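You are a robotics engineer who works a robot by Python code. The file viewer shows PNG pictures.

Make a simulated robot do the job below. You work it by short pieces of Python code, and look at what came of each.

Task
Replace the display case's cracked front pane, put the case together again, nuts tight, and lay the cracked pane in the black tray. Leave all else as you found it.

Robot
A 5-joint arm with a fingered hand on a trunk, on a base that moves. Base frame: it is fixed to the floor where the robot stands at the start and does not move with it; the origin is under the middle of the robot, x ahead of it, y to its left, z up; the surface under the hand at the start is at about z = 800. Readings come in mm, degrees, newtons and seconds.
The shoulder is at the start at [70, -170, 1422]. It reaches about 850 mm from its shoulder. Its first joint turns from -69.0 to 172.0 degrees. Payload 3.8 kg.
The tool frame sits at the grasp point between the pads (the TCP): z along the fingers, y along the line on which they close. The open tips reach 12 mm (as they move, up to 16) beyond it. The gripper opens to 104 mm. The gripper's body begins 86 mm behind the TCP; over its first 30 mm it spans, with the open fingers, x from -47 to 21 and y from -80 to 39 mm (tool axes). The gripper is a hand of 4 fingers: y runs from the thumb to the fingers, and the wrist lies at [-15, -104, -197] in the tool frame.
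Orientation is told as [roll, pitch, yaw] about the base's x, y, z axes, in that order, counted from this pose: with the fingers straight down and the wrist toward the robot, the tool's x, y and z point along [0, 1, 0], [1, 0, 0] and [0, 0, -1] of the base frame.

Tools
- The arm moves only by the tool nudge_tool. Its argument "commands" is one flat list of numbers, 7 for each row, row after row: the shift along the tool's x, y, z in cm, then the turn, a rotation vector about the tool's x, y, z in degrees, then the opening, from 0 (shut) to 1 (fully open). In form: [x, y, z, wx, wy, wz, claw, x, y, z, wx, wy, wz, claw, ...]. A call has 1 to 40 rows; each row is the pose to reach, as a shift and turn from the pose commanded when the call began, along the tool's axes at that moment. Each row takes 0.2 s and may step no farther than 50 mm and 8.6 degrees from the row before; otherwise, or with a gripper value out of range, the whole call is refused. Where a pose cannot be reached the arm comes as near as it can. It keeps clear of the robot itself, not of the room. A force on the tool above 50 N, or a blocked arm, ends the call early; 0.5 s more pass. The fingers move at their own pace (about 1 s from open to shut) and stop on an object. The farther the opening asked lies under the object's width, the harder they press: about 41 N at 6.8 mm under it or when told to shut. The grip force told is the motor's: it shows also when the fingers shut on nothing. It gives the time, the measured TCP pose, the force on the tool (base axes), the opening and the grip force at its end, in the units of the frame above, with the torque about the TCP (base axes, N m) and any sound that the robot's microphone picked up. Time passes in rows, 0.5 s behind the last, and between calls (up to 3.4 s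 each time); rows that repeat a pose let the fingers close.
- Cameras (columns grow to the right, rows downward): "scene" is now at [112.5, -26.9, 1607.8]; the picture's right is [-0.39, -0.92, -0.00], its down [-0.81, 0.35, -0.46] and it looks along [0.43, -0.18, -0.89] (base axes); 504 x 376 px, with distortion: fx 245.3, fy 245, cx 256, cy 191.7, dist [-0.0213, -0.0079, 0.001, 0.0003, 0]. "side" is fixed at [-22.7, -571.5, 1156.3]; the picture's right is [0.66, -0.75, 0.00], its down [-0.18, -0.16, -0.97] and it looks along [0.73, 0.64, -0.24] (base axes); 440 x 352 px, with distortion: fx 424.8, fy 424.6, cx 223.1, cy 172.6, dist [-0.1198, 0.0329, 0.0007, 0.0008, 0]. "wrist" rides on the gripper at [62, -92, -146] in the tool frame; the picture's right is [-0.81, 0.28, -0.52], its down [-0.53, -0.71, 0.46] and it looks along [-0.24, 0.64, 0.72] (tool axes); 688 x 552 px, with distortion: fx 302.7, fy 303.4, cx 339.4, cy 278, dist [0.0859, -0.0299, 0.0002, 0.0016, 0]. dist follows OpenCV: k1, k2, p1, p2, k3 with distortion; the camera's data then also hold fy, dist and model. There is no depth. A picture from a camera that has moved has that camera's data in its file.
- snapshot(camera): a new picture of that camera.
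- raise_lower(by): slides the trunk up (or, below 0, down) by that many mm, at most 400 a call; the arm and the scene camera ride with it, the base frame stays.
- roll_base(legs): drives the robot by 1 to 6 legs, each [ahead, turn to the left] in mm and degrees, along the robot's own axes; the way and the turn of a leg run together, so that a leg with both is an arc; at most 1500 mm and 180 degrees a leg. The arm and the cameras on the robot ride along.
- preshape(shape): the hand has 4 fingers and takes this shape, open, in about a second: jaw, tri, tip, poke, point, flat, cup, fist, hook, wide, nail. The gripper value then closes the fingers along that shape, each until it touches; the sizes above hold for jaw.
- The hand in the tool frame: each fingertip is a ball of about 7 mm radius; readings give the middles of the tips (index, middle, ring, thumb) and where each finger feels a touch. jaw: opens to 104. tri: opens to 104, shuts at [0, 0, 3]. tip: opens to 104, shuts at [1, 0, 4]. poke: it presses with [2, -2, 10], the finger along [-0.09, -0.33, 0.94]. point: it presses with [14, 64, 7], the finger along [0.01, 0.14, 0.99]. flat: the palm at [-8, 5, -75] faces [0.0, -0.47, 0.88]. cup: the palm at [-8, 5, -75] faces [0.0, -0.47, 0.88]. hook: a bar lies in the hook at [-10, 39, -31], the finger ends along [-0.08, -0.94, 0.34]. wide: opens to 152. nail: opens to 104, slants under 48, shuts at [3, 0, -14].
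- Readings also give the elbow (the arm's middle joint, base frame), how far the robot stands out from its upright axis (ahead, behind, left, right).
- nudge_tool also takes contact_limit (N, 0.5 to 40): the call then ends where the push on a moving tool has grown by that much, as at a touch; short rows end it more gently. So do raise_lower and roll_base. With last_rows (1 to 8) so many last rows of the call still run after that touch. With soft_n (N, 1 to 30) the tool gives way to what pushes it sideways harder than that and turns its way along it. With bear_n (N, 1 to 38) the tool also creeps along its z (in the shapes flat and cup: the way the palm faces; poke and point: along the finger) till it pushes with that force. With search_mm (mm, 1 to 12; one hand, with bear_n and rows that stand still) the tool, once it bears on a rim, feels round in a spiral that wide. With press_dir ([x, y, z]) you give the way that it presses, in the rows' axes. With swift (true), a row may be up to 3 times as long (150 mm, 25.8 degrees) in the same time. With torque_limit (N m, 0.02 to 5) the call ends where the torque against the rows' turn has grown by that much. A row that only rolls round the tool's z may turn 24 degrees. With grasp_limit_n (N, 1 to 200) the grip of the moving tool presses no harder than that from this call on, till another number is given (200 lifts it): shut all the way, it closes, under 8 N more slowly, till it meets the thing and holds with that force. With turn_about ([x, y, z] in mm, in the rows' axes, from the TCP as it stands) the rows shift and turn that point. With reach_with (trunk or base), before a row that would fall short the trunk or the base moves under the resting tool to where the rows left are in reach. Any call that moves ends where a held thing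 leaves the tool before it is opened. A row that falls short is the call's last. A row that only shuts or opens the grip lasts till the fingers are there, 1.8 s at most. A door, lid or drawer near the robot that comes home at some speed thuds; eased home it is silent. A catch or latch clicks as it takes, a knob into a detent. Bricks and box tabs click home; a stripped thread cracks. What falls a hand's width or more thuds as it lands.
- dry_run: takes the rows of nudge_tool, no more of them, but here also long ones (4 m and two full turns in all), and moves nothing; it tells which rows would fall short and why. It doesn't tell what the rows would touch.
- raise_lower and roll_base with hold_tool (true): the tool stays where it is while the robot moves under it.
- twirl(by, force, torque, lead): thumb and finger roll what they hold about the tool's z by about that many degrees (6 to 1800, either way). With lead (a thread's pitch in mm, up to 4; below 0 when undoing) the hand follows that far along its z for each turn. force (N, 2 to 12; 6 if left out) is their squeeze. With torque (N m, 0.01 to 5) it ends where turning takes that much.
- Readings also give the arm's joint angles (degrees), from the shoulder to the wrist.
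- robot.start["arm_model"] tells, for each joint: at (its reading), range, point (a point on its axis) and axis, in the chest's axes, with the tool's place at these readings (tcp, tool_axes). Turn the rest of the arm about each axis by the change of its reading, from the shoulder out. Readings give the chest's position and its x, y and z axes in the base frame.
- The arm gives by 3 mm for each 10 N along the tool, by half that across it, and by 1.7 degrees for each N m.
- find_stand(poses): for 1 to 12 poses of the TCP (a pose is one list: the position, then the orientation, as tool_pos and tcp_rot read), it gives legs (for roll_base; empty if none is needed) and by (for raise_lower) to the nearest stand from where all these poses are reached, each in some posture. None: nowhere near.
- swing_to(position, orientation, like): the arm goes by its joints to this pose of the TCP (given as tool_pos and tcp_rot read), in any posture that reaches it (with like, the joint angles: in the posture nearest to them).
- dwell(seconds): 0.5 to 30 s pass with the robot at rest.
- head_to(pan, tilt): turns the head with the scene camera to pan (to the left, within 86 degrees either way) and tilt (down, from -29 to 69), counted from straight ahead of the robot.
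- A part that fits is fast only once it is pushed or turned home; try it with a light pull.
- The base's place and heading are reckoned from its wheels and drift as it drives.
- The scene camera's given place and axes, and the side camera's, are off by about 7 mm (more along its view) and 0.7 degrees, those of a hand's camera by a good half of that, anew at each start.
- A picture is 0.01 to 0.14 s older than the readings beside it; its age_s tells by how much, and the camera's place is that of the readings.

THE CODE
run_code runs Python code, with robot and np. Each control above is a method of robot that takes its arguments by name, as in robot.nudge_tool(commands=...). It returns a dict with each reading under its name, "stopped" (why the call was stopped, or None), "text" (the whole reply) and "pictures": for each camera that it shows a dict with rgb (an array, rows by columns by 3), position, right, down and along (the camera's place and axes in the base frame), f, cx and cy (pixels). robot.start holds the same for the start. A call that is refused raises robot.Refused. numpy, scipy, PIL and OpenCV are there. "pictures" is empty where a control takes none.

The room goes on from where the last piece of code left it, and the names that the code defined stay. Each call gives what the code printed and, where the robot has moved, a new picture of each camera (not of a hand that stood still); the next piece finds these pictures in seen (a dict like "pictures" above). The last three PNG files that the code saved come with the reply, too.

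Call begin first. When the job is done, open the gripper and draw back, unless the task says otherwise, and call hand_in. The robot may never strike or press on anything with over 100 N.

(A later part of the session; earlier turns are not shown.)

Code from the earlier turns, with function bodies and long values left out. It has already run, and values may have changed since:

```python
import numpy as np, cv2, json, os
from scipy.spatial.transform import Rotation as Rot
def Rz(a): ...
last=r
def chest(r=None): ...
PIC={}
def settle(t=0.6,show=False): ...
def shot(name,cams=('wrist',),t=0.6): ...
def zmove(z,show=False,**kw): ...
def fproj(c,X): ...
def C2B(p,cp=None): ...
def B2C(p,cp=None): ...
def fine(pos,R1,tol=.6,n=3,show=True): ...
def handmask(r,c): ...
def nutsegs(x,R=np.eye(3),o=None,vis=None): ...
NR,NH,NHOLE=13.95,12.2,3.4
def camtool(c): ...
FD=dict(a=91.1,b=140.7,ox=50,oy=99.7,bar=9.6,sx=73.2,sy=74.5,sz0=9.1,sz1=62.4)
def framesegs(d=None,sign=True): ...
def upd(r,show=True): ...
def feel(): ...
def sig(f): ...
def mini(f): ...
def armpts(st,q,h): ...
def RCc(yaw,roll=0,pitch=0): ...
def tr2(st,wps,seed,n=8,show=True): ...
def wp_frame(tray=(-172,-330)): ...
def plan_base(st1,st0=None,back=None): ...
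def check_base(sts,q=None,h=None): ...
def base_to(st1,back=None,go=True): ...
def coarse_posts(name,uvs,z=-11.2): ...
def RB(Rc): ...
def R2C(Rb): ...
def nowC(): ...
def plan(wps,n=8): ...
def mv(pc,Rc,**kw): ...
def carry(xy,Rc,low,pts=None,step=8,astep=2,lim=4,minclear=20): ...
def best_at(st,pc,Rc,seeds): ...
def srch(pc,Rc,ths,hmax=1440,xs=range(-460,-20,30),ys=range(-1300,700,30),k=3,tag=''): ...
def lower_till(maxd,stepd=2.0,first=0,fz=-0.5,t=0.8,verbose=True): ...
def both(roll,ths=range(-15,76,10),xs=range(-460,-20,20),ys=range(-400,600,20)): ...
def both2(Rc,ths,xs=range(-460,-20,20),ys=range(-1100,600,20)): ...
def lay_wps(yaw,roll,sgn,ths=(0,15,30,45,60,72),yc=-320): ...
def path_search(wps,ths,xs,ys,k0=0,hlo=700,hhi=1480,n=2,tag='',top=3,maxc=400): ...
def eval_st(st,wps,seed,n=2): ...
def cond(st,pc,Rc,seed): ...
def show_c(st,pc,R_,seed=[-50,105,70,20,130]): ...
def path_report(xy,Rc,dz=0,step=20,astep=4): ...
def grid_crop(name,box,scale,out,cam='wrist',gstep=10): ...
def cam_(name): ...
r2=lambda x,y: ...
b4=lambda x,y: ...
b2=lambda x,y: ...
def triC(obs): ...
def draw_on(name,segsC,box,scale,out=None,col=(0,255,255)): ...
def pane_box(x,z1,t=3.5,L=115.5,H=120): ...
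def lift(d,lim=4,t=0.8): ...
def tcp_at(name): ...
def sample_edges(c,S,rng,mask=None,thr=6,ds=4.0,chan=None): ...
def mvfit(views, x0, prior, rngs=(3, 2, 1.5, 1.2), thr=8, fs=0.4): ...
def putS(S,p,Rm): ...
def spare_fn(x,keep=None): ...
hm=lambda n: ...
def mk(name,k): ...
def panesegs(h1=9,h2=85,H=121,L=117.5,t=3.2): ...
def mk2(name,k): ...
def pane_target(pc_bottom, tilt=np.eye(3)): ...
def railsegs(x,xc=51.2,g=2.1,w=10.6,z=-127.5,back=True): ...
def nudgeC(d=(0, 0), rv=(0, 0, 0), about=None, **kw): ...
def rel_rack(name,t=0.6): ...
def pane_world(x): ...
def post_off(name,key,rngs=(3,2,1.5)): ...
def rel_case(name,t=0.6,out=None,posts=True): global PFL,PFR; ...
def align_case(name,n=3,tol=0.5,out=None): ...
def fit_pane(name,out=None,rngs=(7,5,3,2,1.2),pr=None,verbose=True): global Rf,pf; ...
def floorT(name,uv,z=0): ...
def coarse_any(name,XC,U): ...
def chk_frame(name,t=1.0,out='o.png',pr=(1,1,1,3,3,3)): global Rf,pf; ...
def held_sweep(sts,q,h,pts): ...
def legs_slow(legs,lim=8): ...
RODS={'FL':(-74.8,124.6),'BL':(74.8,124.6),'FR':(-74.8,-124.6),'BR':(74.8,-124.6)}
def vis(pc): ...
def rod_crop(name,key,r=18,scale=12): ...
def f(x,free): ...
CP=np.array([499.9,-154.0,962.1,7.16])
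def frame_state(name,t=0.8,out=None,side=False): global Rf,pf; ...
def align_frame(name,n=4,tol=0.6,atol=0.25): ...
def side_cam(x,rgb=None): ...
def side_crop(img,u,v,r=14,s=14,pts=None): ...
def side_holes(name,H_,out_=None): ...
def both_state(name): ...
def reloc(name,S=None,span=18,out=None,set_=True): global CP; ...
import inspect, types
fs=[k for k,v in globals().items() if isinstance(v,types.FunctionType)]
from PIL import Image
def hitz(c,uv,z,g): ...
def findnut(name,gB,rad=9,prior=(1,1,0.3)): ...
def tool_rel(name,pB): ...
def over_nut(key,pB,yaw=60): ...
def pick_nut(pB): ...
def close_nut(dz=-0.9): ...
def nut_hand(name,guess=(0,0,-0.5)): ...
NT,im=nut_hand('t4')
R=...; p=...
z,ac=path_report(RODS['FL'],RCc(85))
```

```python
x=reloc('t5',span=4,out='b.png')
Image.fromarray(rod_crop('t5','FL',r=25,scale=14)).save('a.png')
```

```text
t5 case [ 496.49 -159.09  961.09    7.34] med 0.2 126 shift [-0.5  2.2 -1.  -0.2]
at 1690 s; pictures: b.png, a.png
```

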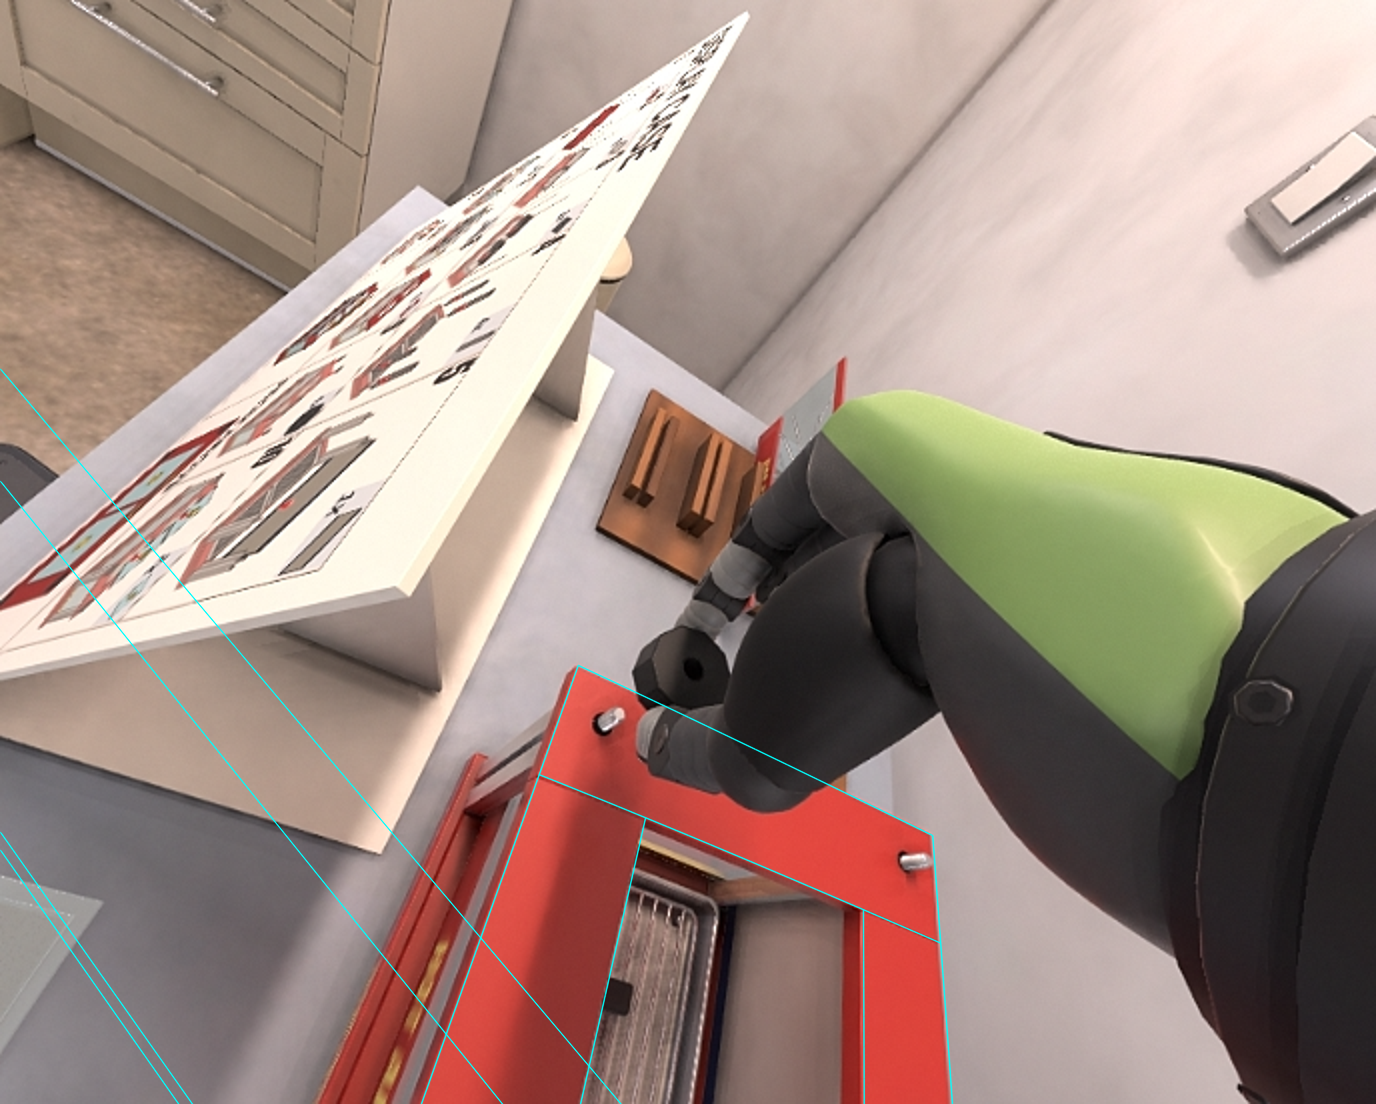

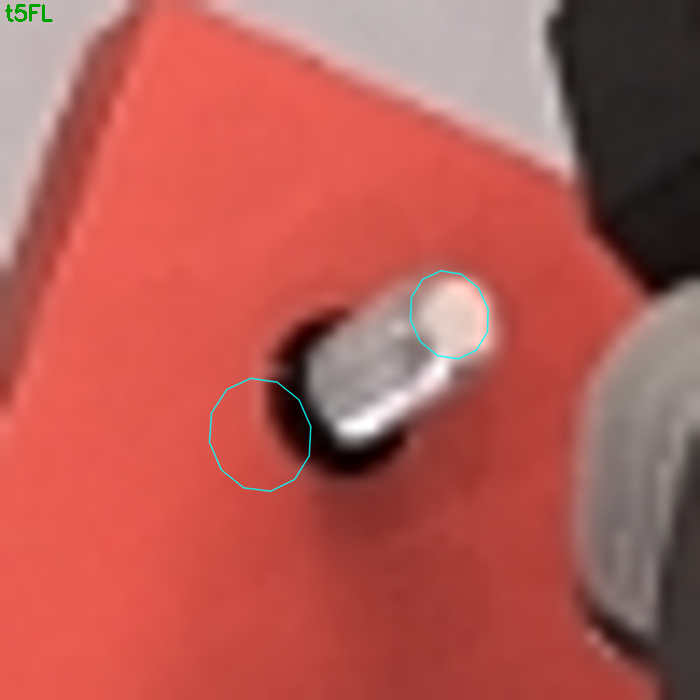

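```python
print(str(mini(reloc))[:100])
import dis
FS=None
for k,v in globals().items():
    pass
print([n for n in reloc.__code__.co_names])
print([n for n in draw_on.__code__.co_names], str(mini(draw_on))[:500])
print(str(mini(handmask))[:500])
```

```text
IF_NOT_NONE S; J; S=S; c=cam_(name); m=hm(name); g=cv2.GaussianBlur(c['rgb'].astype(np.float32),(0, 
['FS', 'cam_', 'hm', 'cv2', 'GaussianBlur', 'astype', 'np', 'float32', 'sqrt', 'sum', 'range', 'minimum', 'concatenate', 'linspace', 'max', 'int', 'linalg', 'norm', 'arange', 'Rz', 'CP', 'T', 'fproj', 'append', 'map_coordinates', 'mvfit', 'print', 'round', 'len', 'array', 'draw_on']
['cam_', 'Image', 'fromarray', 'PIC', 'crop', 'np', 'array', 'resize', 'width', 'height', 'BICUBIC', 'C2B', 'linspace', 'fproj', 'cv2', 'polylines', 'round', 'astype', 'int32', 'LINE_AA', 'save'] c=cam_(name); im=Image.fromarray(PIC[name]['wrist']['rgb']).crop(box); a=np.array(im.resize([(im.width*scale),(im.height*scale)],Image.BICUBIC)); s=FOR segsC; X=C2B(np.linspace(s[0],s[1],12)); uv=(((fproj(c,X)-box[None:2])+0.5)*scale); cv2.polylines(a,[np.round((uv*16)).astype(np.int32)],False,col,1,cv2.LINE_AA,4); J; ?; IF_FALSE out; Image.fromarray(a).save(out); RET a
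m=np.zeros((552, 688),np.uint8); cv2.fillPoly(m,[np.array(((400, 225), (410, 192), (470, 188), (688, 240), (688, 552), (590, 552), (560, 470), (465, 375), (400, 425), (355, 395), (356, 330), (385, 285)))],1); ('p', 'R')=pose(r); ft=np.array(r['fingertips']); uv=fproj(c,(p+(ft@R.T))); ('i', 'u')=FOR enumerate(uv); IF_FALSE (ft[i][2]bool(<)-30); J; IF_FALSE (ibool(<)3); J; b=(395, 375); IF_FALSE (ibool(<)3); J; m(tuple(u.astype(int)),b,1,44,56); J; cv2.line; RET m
at 1690 s; pictures: none, as the robot has not moved
```

```python
for k,v in list(globals().items()):
    if isinstance(v,list) and len(v)>3 and isinstance(v[0],(tuple,list)) and len(v[0])==2 and hasattr(v[0][0],'__len__') and len(v[0][0])==3:
        A=np.array([[s[0],s[1]] for s in v],float)
        print(k,len(v),A.reshape(-1,3).min(0).round(1),A.reshape(-1,3).max(0).round(1))
print([k for k in fs if 'seg' in k.lower() or 'frame' in k.lower()])
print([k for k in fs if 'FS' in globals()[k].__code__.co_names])
```

```text
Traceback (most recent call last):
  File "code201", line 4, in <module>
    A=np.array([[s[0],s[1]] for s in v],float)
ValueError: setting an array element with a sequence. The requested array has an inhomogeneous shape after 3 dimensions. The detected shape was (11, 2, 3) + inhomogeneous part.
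at 1690 s; pictures: none, as the robot has not moved
```

```python
for k,v in list(globals().items()):
    try:
        if isinstance(v,list) and len(v)>3 and len(v[0])==2 and len(v[0][0])==3:
            A=np.array([[s[0],s[1]] for s in v],float)
            print(k,len(v),A.reshape(-1,3).min(0).round(1),A.reshape(-1,3).max(0).round(1))
    except Exception as e: pass
print([k for k in fs if 'seg' in k.lower() or 'frame' in k.lower()])
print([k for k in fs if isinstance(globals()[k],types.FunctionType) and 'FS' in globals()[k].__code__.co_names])
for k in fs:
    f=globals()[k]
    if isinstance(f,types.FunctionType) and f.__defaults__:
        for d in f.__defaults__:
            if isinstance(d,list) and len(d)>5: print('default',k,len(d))
```

```text
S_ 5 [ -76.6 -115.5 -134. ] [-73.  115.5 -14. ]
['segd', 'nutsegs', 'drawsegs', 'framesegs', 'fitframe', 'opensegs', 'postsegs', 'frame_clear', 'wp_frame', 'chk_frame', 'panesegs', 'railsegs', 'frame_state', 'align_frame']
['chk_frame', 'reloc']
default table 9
at 1690 s; pictures: none, as the robot has not moved
```

```python
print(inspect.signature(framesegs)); print(str(mini(framesegs))[:1500]); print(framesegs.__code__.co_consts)
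```

```text
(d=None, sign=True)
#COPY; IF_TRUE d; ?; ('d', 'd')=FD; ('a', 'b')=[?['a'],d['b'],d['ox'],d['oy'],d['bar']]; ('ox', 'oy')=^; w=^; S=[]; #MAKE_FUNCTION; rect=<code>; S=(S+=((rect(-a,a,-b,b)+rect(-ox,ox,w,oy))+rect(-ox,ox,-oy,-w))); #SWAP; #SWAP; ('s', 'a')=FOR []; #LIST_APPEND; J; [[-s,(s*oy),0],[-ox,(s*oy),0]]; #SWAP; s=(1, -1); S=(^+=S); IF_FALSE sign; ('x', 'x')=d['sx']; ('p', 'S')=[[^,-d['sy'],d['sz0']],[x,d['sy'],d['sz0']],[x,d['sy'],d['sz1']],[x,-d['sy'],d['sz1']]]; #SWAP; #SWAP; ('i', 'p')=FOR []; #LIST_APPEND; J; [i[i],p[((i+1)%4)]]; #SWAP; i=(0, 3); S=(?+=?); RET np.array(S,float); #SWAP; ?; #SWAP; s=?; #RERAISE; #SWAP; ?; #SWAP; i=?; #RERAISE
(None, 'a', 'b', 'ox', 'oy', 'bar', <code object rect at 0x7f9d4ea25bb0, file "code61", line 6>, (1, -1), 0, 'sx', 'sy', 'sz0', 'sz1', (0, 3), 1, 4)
at 1690 s; pictures: none, as the robot has not moved
```

```python
print(FD)
FS=framesegs(sign=False); print(len(FS))
x=reloc('t5',span=0,set_=False)
def rodsegs(c,xy,zf,rh=4.2,top=11.8):
    # odometry coords
    S=[]; a=np.linspace(0,2*np.pi,13)
    d=np.r_[xy,zf]-c['position']; ph=np.arctan2(d[1],d[0])
    # far half of tip circle
    t=ph+np.linspace(-1.4,1.4,7); P=np.c_[xy[0]+2.15*np.cos(t),xy[1]+2.15*np.sin(t),np.full(7,zf+top)]
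    S+=list(zip(P[:-1],P[1:]))
    for s in (1,-1):
        n=np.array([np.cos(ph+s*np.pi/2),np.sin(ph+s*np.pi/2)])*3.0
        for z0 in (3,5,7):
            S.append((np.r_[xy+n,zf+z0],np.r_[xy+n,zf+z0+2]))
    return S
def fitrod(name,key,zf=None,out=None,scale=14,r=22):
    c=cam_(name); zf=CP[2] if zf is None else zf
    g=C2B([*RODS[key],0])[:2]
    x,med,E,sd=mvfit([(c,lambda x:rodsegs(c,x,zf),None)],g,(2,2),rngs=(2,1.5,1.2),thr=8)
    S=rodsegs(c,x,zf); SC=[(B2C(a),B2C(b)) for a,b in S]
    uv=fproj(c,np.r_[x,zf+6][None])[0].astype(int)
    im=draw_on(name,SC,(uv[0]-r,uv[1]-r,uv[0]+r,uv[1]+r),scale)
    if out: Image.fromarray(im).save(out)
    print('rod',key,B2C(np.r_[x,zf]).round(2),'med',round(med,2),len(E[0]))
    return np.r_[x,zf],im
rod,im=fitrod('t5','FL',zf=x[2],out='a.png')
p,R=camtool(PIC['t5']['wrist'])
xn,med,im2=findnut('t5',p+R@NT,rad=6,prior=(2,2,1)); print('nut',B2C(xn[:3]),R.T@(xn[:3]-p))
```

```text
{'a': 91.1, 'b': 140.7, 'ox': 50, 'oy': 99.7, 'bar': 9.6, 'sx': 73.2, 'sy': 74.5, 'sz0': 9.1, 'sz1': 62.4}
14
t5 case [ 496.48 -159.08  961.09    7.34] med 0.19 115 shift [-0.  0. -1. -0.]
Traceback (most recent call last):
  File "code204", line 27, in <module>
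    rod,im=fitrod('t5','FL',zf=x[2],out='a.png')
           ~~~~~~^^^^^^^^^^^^^^^^^^^^^^^^^^^^^^^
  File "code204", line 20, in fitrod
    x,med,E,sd=mvfit([(c,lambda x:rodsegs(c,x,zf),None)],g,(2,2),rngs=(2,1.5,1.2),thr=8)
               ~~~~~^^^^^^^^^^^^^^^^^^^^^^^^^^^^^^^^^^^^^^^^^^^^^^^^^^^^^^^^^^^^^^^^^^^^
  File "code138", line 29, in mvfit
    s=least_squares(f,x,loss='soft_l1',f_scale=fs,max_nfev=30); x=s.x
  File "code138", line 26, in f
    S=fn(x); i=e[:,0].astype(int); X=S[i,0]+(S[i,1]-S[i,0])*e[:,1:2]
                                     ~^^^^^
TypeError: list indices must be integers or slices, not tuple
at 1690 s; pictures: none, as the robot has not moved
```

```python
_rs=rodsegs
def rodsegs(c,xy,zf,**k): return np.array(_rs(c,np.array(xy),zf,**k))
rod,im=fitrod('t5','FL',zf=x[2],out='a.png')
p,R=camtool(PIC['t5']['wrist'])
xn,med,im2=findnut('t5',p+R@NT,rad=6,prior=(2,2,1)); print('nut',B2C(xn[:3]),R.T@(xn[:3]-p))
```

```text
rod FL [-73.95 125.14  -1.01] med 0.13 12
nut [-73.16 125.63  58.46] [-0.8   3.7  -0.26]
at 1690 s; pictures: a.png
```

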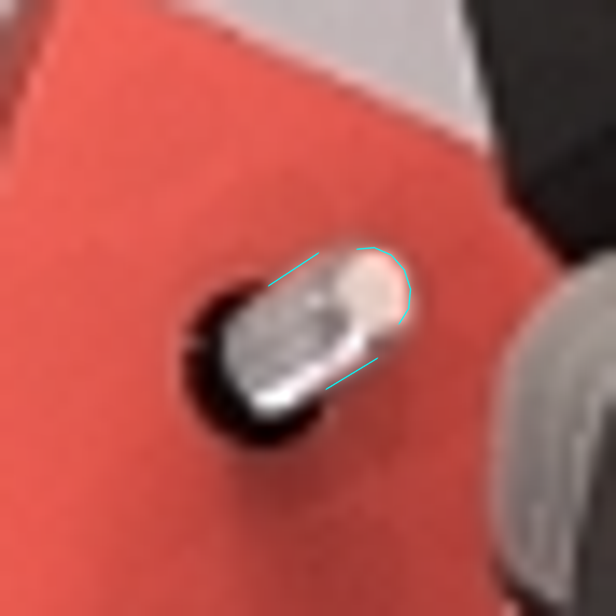

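```python
RODL={}
def fitcase(name):
    c=cam_(name); m=hm(name).copy()
    p,R=camtool(PIC[name]['wrist']); u=fproj(c,(p+R@[0,2,5])[None])[0]
    cv2.circle(m,(int(u[0]),int(u[1])),32,1,-1)
    fn=lambda x: (FS@Rz(x[3]).T)+x[:3]
    x,med,E,sd=mvfit([(c,fn,m)],CP,(2,2,0.5,0.4),rngs=(3,2,1.5,1.2))
    return x,med,len(E[0])
def set_rod(name,key,out=None):
    x,med,n=fitcase(name); rod,im=fitrod(name,key,zf=x[2],out=out)
    RODL[key]=((rod-x[:3])@Rz(x[3]))[:2]; print('case',x.round(2),round(med,2),n,'rod local',RODL[key].round(2))
def nut_rod(name,key,t=0.6):
    global NT
    shot(name,t=t); x,med,n=fitcase(name)
    rod=x[:3]+Rz(x[3])@np.r_[RODL[key],0]
    p,R=camtool(PIC[name]['wrist'])
    xn,m2,im2=findnut(name,p+R@NT,rad=6,prior=(2,2,0.5))
    e=(xn[:3]-rod)@Rz(CP[3])
    print('case',x.round(2),round(med,2),n,'| nut in tool',(R.T@(xn[:3]-p)).round(2),round(m2,2),'| nut-rod',e.round(2),'F',last['mean force'])
    return e,im2
set_rod('t5','FL')
zmove(C2B([0,0,34])[2],contact_limit=2); settle(.5)
e,im=nut_rod('t6','FL')
```

```text
rod FL [-73.95 125.14  -1.01] med 0.13 12
case [ 496.48 -159.07  961.09    7.34] 0.19 114 rod local [-73.96 125.12]
case [ 496.28 -161.12  960.84    7.32] 0.19 111 | nut in tool [-0.74  3.55 -0.48] 0.22 | nut-rod [ 1.61  0.43 35.29] F [-0.13, -0.15, -0.23]
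at 1693 s; pictures: scene, wrist, side
```

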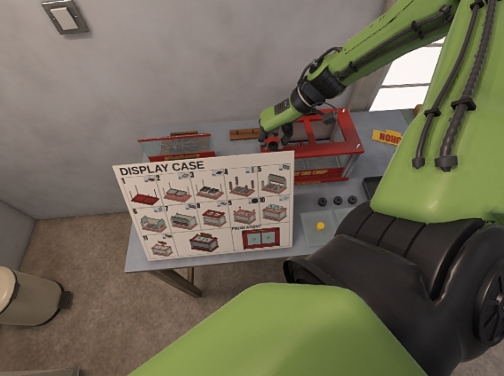

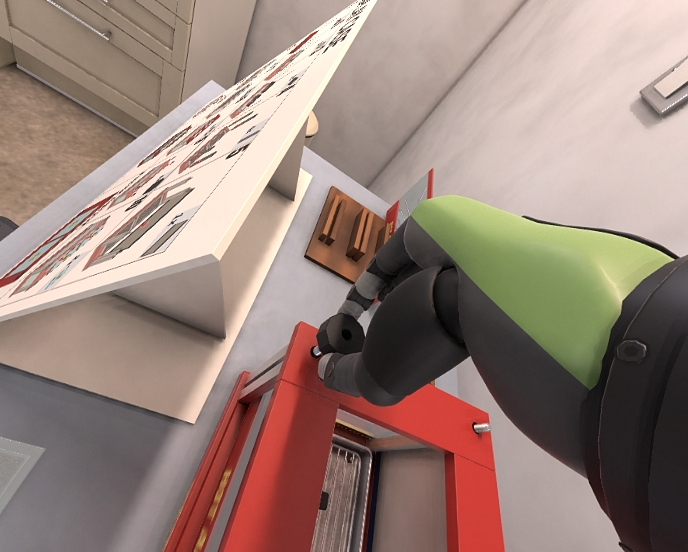

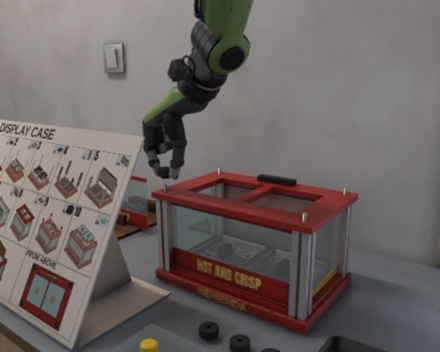

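```python
def align_nut(key,n=4,tol=0.5,e=None):
    for i in range(n):
        if e is None: e,im=nut_rod('t6',key)
        if np.linalg.norm(e[:2])<tol: return e
        nudgeC(-0.85*e[:2]); e=None
    e,im=nut_rod('t6',key); return e
e=align_nut('FL',e=e)
```

```text
case [ 495.46 -159.78  960.66    7.58] 0.17 108 | nut in tool [-1.15  3.64 -0.5 ] 0.19 | nut-rod [ 0.57  0.21 35.05] F [-0.19, -0.12, -0.18]
case [ 495.51 -159.9   960.66    7.6 ] 0.18 109 | nut in tool [-0.76  3.66 -0.42] 0.23 | nut-rod [-0.24  0.15 34.49] F [0.34, -0.64, -0.52]
at 1698 s; pictures: scene, wrist, side
```

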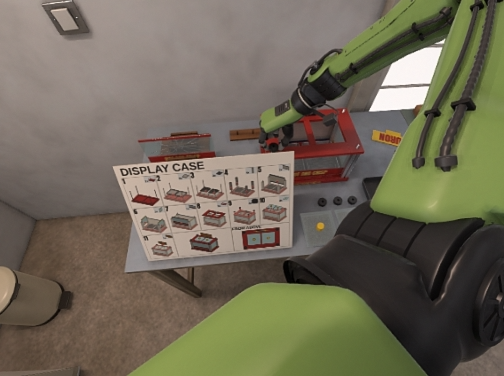

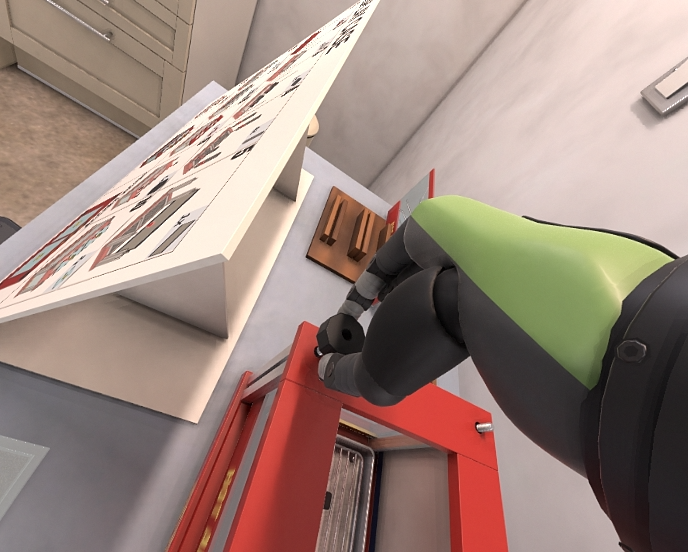

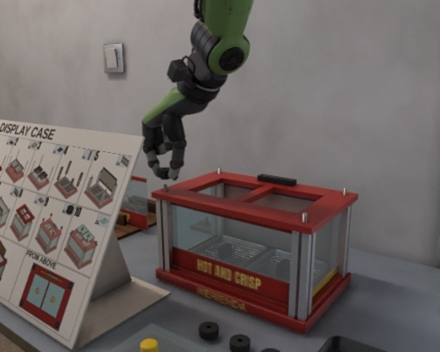

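```python
def sink(key,first=7,n=10,stepd=1.5,fz=1.2):
    if first>0: upd(robot.raise_lower(by=-float(first),contact_limit=2),False)
    for i in range(n):
        e,im=nut_rod('t7',key,t=0.8)
        F=last['mean force']
        if F[2]>fz or e[2]<15.5: break
        upd(robot.raise_lower(by=-stepd),False)
    return e,im
e,im=sink('FL'); Image.fromarray(im).save('a.png')
```

```text
case [ 496.54 -160.23  960.8     7.62] 0.17 104 | nut in tool [-0.8   3.68 -0.42] 0.22 | nut-rod [-0.57  0.15 27.13] F [0.27, 0.11, -0.12]
case [ 495.94 -160.83  961.12    7.6 ] 0.2 98 | nut in tool [-0.86  3.73 -0.37] 0.24 | nut-rod [-0.6  -0.38 26.31] F [0.1, 0.05, -0.13]
case [ 496.57 -160.37  961.51    7.45] 0.17 96 | nut in tool [-0.83  3.63 -0.51] 0.21 | nut-rod [-0.49 -0.49 24.84] F [-0.11, -0.24, -0.18]
case [ 496.1  -160.76  960.87    7.46] 0.2 98 | nut in tool [-0.82  3.82 -0.47] 0.23 | nut-rod [-0.33 -0.05 23.95] F [-0.29, -0.01, 1.99]
at 1705 s; pictures: scene, wrist, side, a.png
```

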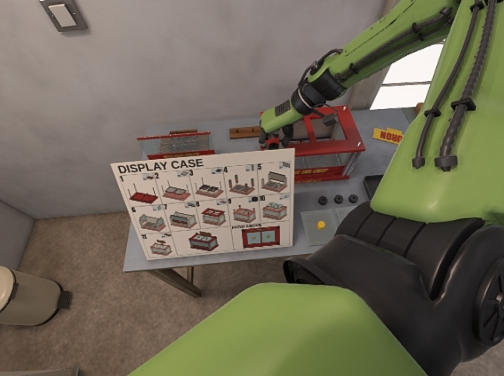

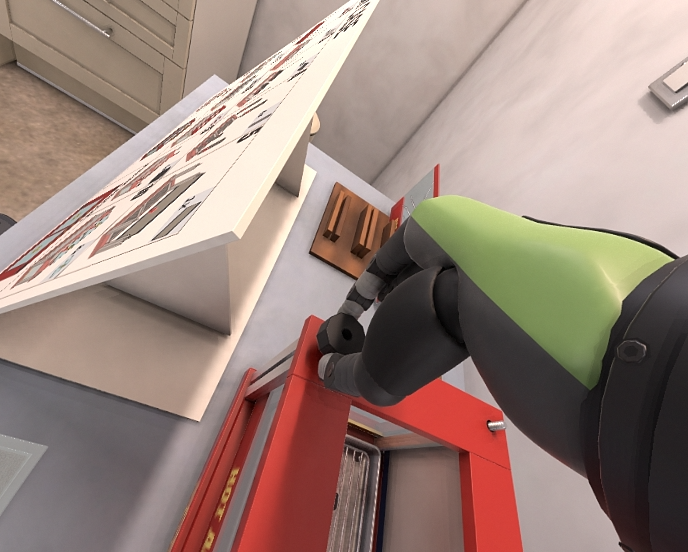

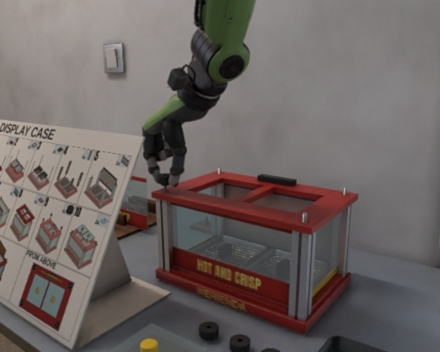

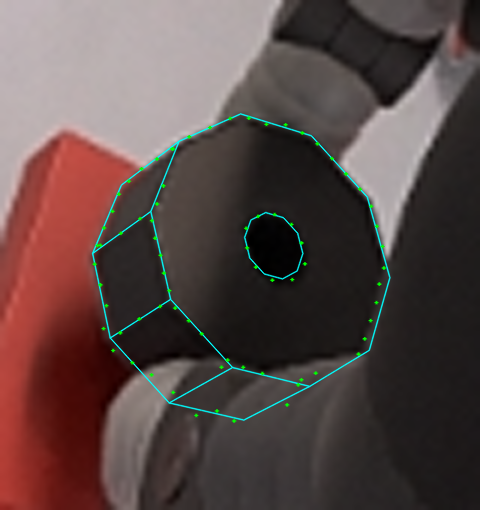

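```python
print(NH,NR,NHOLE)
CPn=CP.copy(); RODLn=dict(RODL)
ims=[]
for key in ['FL','BL','BR']:
    try:
        p,R=camtool(PIC['seat'+key]['wrist'])
        CP=np.r_[p[:2]-(Rz(6.5)@np.r_[RODS[key],0])[:2],962.1,6.5]
        reloc('off'+key,span=6)
        set_rod('off'+key,key); 
        x,med,n=fitcase('seat'+key)
        xn,m2,im2=findnut('seat'+key,p+R@[0,1,-.5],rad=8,prior=(2,2,1))
        print(key,'seat nut local',((xn[:3]-x[:3])@Rz(x[3])).round(2),round(med,2),n,round(m2,2))
        ims.append(fitrod('off'+key,key,zf=fitcase('off'+key)[0][2])[1])
    except Exception as ex: print(key,ex)
CP=CPn; RODL=RODLn
Image.fromarray(np.hstack(ims)).save('a.png')
```

```text
12.2 13.95 3.4
offFL case [ 505.28 -175.82  960.81    5.22] med 0.19 112 shift [-2.6 -0.6 -1.3 -1.3]
rod FL [-74.44 124.4   -1.29] med 0.14 12
case [ 505.28 -175.82  960.81    5.23] 0.19 111 rod local [-74.43 124.41]
FL seat nut local [-73.97 124.71  15.32] 0.15 75 0.25
rod FL [-74.44 124.4   -1.29] med 0.14 12
offBL case [ 500.87 -175.65  962.48    5.36] med 0.07 80 shift [-7.   1.6  0.4 -1.1]
rod BL [ 74.06 124.55   0.41] med 0.41 10
case [ 500.86 -175.65  962.51    5.36] 0.07 80 rod local [ 74.07 124.54]
BL seat nut local [ 81.31 123.95  12.94] 0.09 75 0.2
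rod BL [ 74.06 124.55   0.41] med 0.41 10
offBR case [ 505.47 -175.92  961.58    5.61] med 0.38 157 shift [ 1.9  1.8 -0.5 -0.9]
rod BR [  74.7  -124.81   -0.52] med 0.08 12
case [ 505.49 -175.94  961.58    5.6 ] 0.36 153 rod local [  74.69 -124.78]
BR seat nut local [  76.1  -124.64   14.15] 0.23 123 0.16
rod BR [  74.7  -124.81   -0.52] med 0.08 12
at 1705 s; pictures: a.png
```

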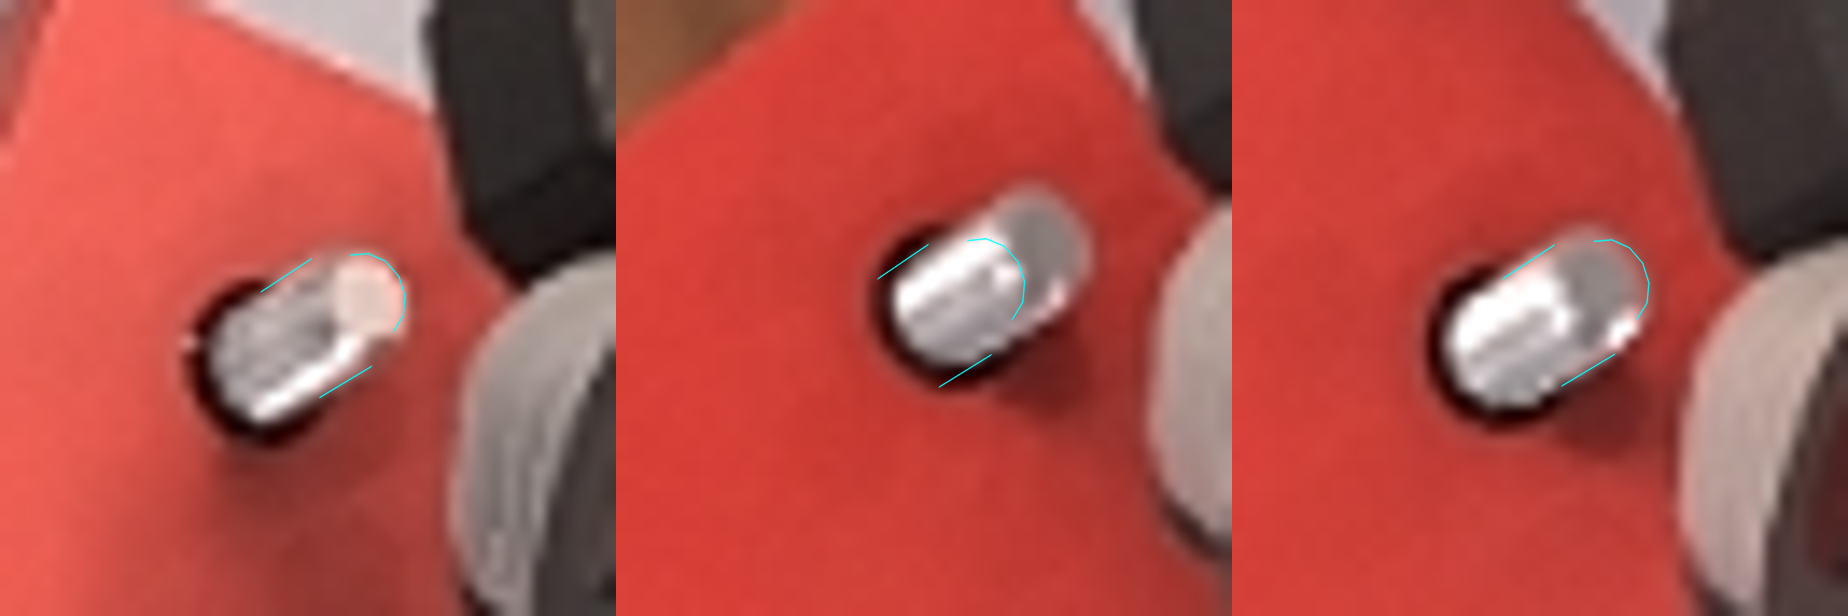

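```python
print(CP,RODL)
h0=chest()[0][2]
nudgeC((0.8,0.35)); e,im=nut_rod('t7','FL',t=0.8); print(chest()[0][2]-h0,last['moment'])
```

```text
[ 496.49 -159.09  962.1     7.34] {'FL': array([-73.96, 125.12])}
case [ 496.13 -160.44  961.28    7.49] 0.19 102 | nut in tool [-1.41  2.84 -0.57] 0.24 | nut-rod [ 1.23 -0.02 24.22] F [-0.01, -0.3, 2.46]
-1.7000000000000455 [0.02, 0.0, 0.0]
at 1707 s; pictures: scene, wrist, side
```

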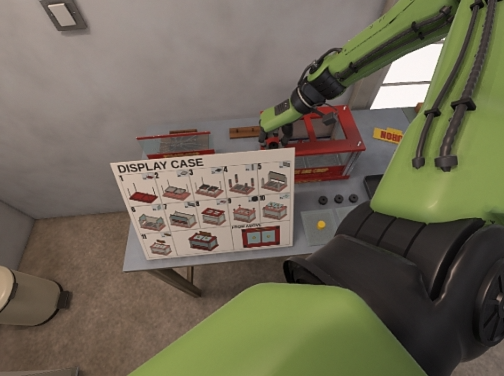

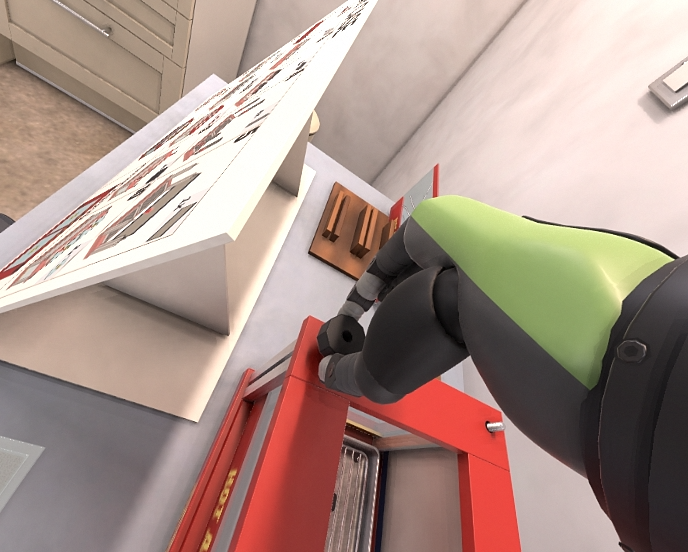

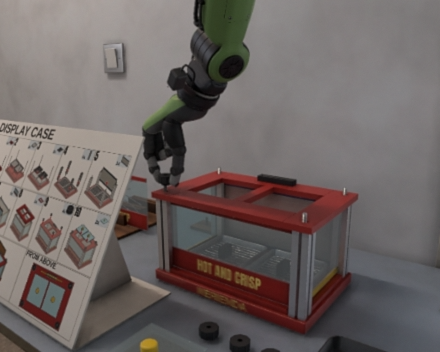

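```python
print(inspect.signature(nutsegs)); print(str(mini(nutsegs))[:900])
def nutS(c,x,h=12.2):
    # x: top centre(3), angle, tilt about base x, tilt about base y
    Rm=Rot.from_rotvec(np.radians([x[4],x[5],0])).as_matrix()
    t=np.radians(x[3]+36*np.arange(11)); top=np.c_[NR*np.cos(t),NR*np.sin(t),np.zeros(11)]
    bot=top-[0,0,h]; hole=top*NHOLE/NR
    S=[(top[i],top[i+1]) for i in range(10)]+[(hole[i],hole[i+1]) for i in range(10)]
    for i in VIS:
        S+=[(bot[i],bot[i+1]),(top[i],bot[i]),(top[i+1],bot[i+1])]
    return np.array(S)@Rm.T+x[:3]
def nut6(name,x4,out=None):
    global VIS
    c=cam_(name); d=c['position']-x4[:3]; t=np.radians(x4[3]+18+36*np.arange(10))
    VIS=[i for i in range(10) if np.cos(t[i])*d[0]+np.sin(t[i])*d[1]>0.25*np.hypot(*d[:2])]
    m=np.zeros((552,688),np.uint8); cv2.fillPoly(m,[np.array([(312,352),(364,350),(364,300),(420,300),(420,420),(312,420)])],1)
    x,med,E,sd=mvfit([(c,lambda x:nutS(c,x),m)],np.r_[x4,0,0],(2,2,0.7,10,8,8),rngs=(2,1.5,1.2,1.0),thr=3)
    S=nutS(c,x); im=draw_on(name,[(B2C(a),B2C(b)) for a,b in S],(305,300,375,370),10)
    ax=Rot.from_rotvec(np.radians([x[4],x[5],0])).as_matrix()[:,2]
    print('nut6',B2C(x[:3]).round(2),'ang',round(x[3],1),'axis lean (C, deg)',np.degrees(ax@Rz(CP[3]))[:2].round(1),'sd',sd.round(2),'med',round(med,2))
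    return x,im
ims=[]
for n in ['t6','t7']:
    p,R=camtool(PIC[n]['wrist']); xn,m2,_=findnut(n,p+R@NT,rad=6,prior=(2,2,0.5)); x6,im=nut6(n,xn); ims.append(im)
Image.fromarray(np.clip(np.hstack(ims).astype(float)**0.7*255**0.3,0,255).astype(np.uint8)).save('a.png')
```

```text
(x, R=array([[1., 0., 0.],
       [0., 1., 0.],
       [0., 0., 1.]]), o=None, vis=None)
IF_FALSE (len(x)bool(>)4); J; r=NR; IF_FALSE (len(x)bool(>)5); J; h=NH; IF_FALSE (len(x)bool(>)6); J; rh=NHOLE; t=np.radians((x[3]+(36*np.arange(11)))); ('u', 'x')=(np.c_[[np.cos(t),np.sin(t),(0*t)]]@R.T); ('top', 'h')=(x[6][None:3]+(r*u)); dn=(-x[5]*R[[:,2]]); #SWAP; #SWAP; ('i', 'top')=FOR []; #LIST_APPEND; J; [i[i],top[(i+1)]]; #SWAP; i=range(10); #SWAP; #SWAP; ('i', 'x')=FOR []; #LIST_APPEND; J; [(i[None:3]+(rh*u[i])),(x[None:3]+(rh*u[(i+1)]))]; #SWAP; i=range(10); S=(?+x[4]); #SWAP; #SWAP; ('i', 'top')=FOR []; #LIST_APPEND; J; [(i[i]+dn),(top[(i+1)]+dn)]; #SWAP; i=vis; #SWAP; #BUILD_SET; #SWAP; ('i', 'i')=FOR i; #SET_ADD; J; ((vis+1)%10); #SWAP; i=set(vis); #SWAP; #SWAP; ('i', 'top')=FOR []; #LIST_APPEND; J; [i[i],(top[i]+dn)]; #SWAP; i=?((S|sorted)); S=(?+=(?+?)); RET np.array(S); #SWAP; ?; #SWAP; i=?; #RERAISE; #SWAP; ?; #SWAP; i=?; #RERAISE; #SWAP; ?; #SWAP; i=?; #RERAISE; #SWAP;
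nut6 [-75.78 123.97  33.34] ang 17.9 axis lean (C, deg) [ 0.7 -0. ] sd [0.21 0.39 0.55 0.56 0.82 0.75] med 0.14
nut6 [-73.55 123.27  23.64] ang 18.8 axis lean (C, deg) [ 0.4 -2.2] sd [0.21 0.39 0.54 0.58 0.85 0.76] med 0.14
at 1707 s; pictures: a.png
```

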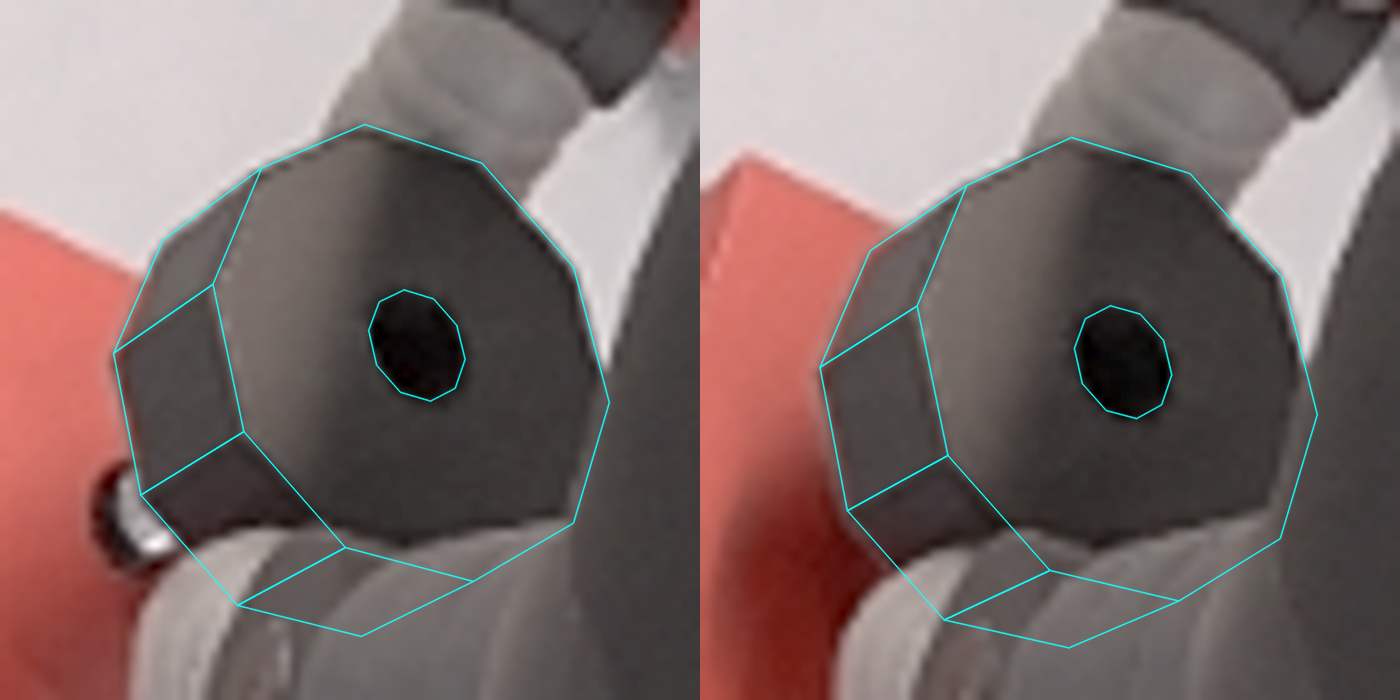

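```python
ims=[]
def crop_at(name,pB,r=30,s=8):
    c=cam_(name); u=fproj(c,np.array(pB)[None])[0].astype(int)
    if u[0]<r or u[1]<r or u[0]>688-r or u[1]>552-r: return None
    im=Image.fromarray(c['rgb']).crop((u[0]-r,u[1]-r,u[0]+r,u[1]+r)).resize((2*r*s,2*r*s),Image.BICUBIC)
    a=(np.array(im)/255.)**0.6*255
    d=np.array(pB)-c['position']
    a=a.astype(np.uint8).copy(); cv2.putText(a,name+' %.0f %.0f'%(np.linalg.norm(d),np.degrees(np.arcsin(-d[2]/np.linalg.norm(d)))),(5,20),0,0.6,(0,255,0),2)
    return a
cpo=np.array([505.3,-175.8,961.0,5.3])
for n in ['parkFR','parkBR','parkBL','lidR_park','lidL_park','l2','l3','l4','nu6','nu7','seatBL','seatBR']:
    for key in ['FL','BL','BR','FR']:
        a=crop_at(n,cpo[:3]+Rz(cpo[3])@np.r_[RODS[key],8])
        c=cam_(n); d=cpo[:3]+Rz(cpo[3])@np.r_[RODS[key],8]-c['position']
        if a is not None and np.degrees(np.arcsin(-d[2]/np.linalg.norm(d)))<35: ims.append(a)
print(len(ims))
ims=ims[:12]
while len(ims)%4: ims.append(ims[-1]*0)
Image.fromarray(np.vstack([np.hstack(ims[i:i+4]) for i in range(0,len(ims),4)])).save('a.png')
```

```text
10
at 1707 s; pictures: a.png
```

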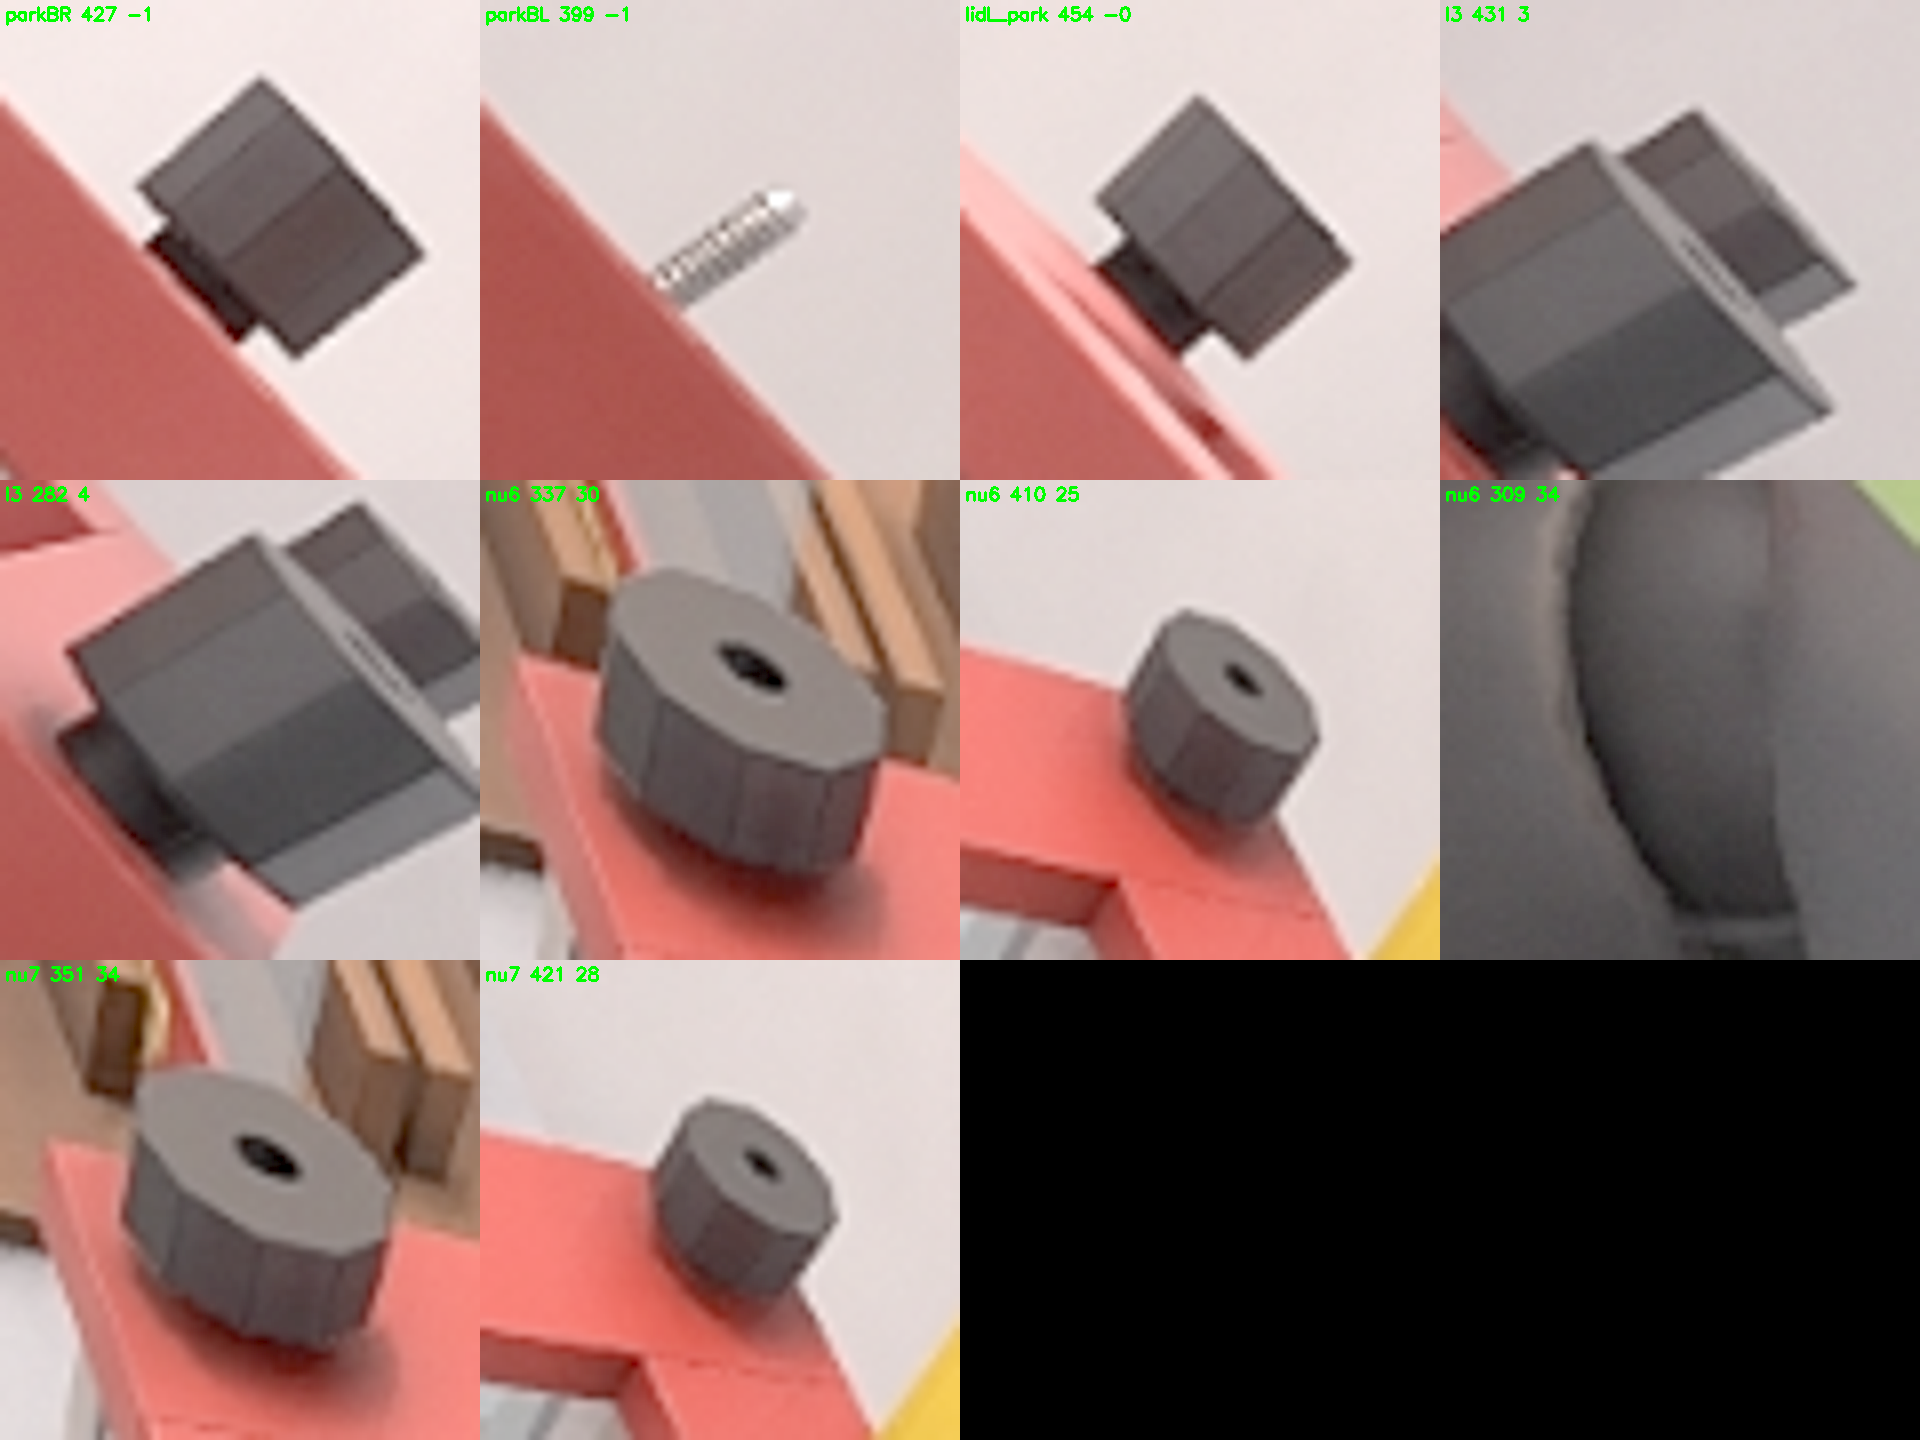

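```python
BIAS=np.array([0.45,0.3]); NDES=np.array([-0.9,2.0,0])
def hand_err(name,key):
    x,med,n=fitcase(name); rod=x[:3]+Rz(x[3])@np.r_[RODL[key],0]
    p,R=camtool(PIC[name]['wrist'])
    e=((p+R@NDES-rod)@Rz(CP[3])); e[:2]-=BIAS
    return e
e=hand_err('t7','FL'); print(e)
nudgeC(-0.8*e[:2]); nut_rod('t7','FL',t=0.8); print(hand_err('t7','FL'))
upd(robot.raise_lower(by=-1.0),False); nut_rod('t7','FL',t=0.8); print(hand_err('t7','FL'))
```

```text
[ 0.2  -1.11 23.64]
case [ 497.3  -159.91  962.41    7.47] 0.21 106 | nut in tool [-0.85  3.32 -0.51] 0.27 | nut-rod [-0.    1.33 23.88] F [0.23, 0.02, 0.43]
[-0.51 -0.29 23.36]
case [ 497.25 -159.88  962.45    7.49] 0.19 104 | nut in tool [-0.92  3.57 -0.47] 0.27 | nut-rod [ 0.13  1.41 23.48] F [0.17, 0.2, 1.77]
[-0.48 -0.45 23.01]
at 1712 s; pictures: scene, wrist, side
```

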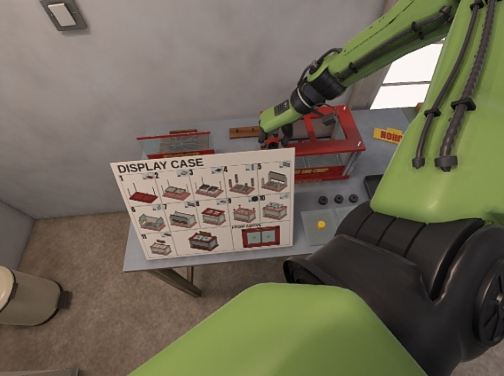

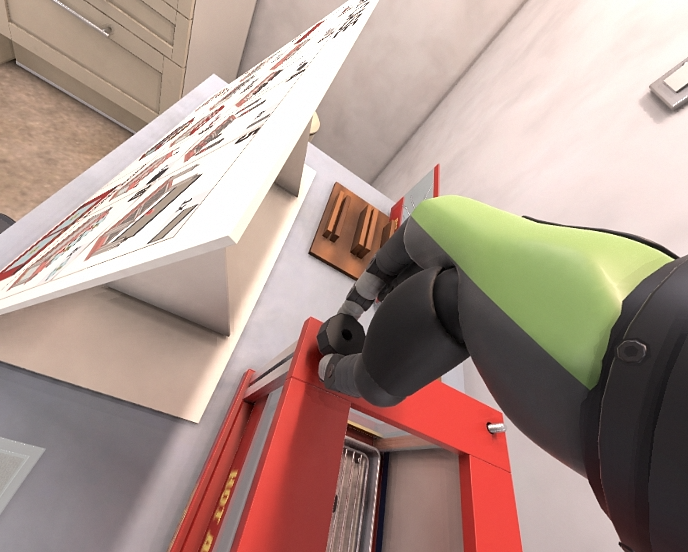

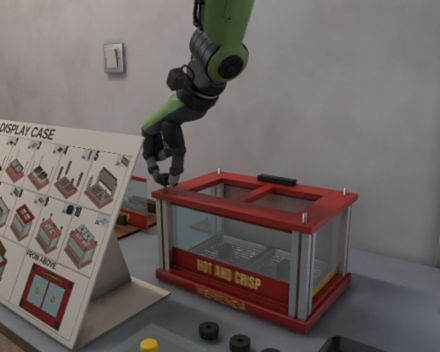

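```python
nudgeC((0,-1.5)); nut_rod('t7','FL',t=0.8); print(hand_err('t7','FL'))
nudgeC((0,-1.5)); nut_rod('t7','FL',t=0.8); print(hand_err('t7','FL'))
```

```text
case [ 496.5  -160.47  961.74    7.49] 0.19 101 | nut in tool [-0.49  3.73 -0.61] 0.39 | nut-rod [-1.02  1.33 23.24] F [0.28, 0.73, 4.03]
[-1.21 -0.72 22.62]
case [ 496.14 -160.27  961.96    7.58] 0.19 100 | nut in tool [ 0.12  3.33 -0.59] 0.45 | nut-rod [-2.18 -0.03 23.29] F [0.17, 0.6, 4.47]
[-1.72 -1.74 22.7 ]
at 1718 s; pictures: scene, wrist, side
```

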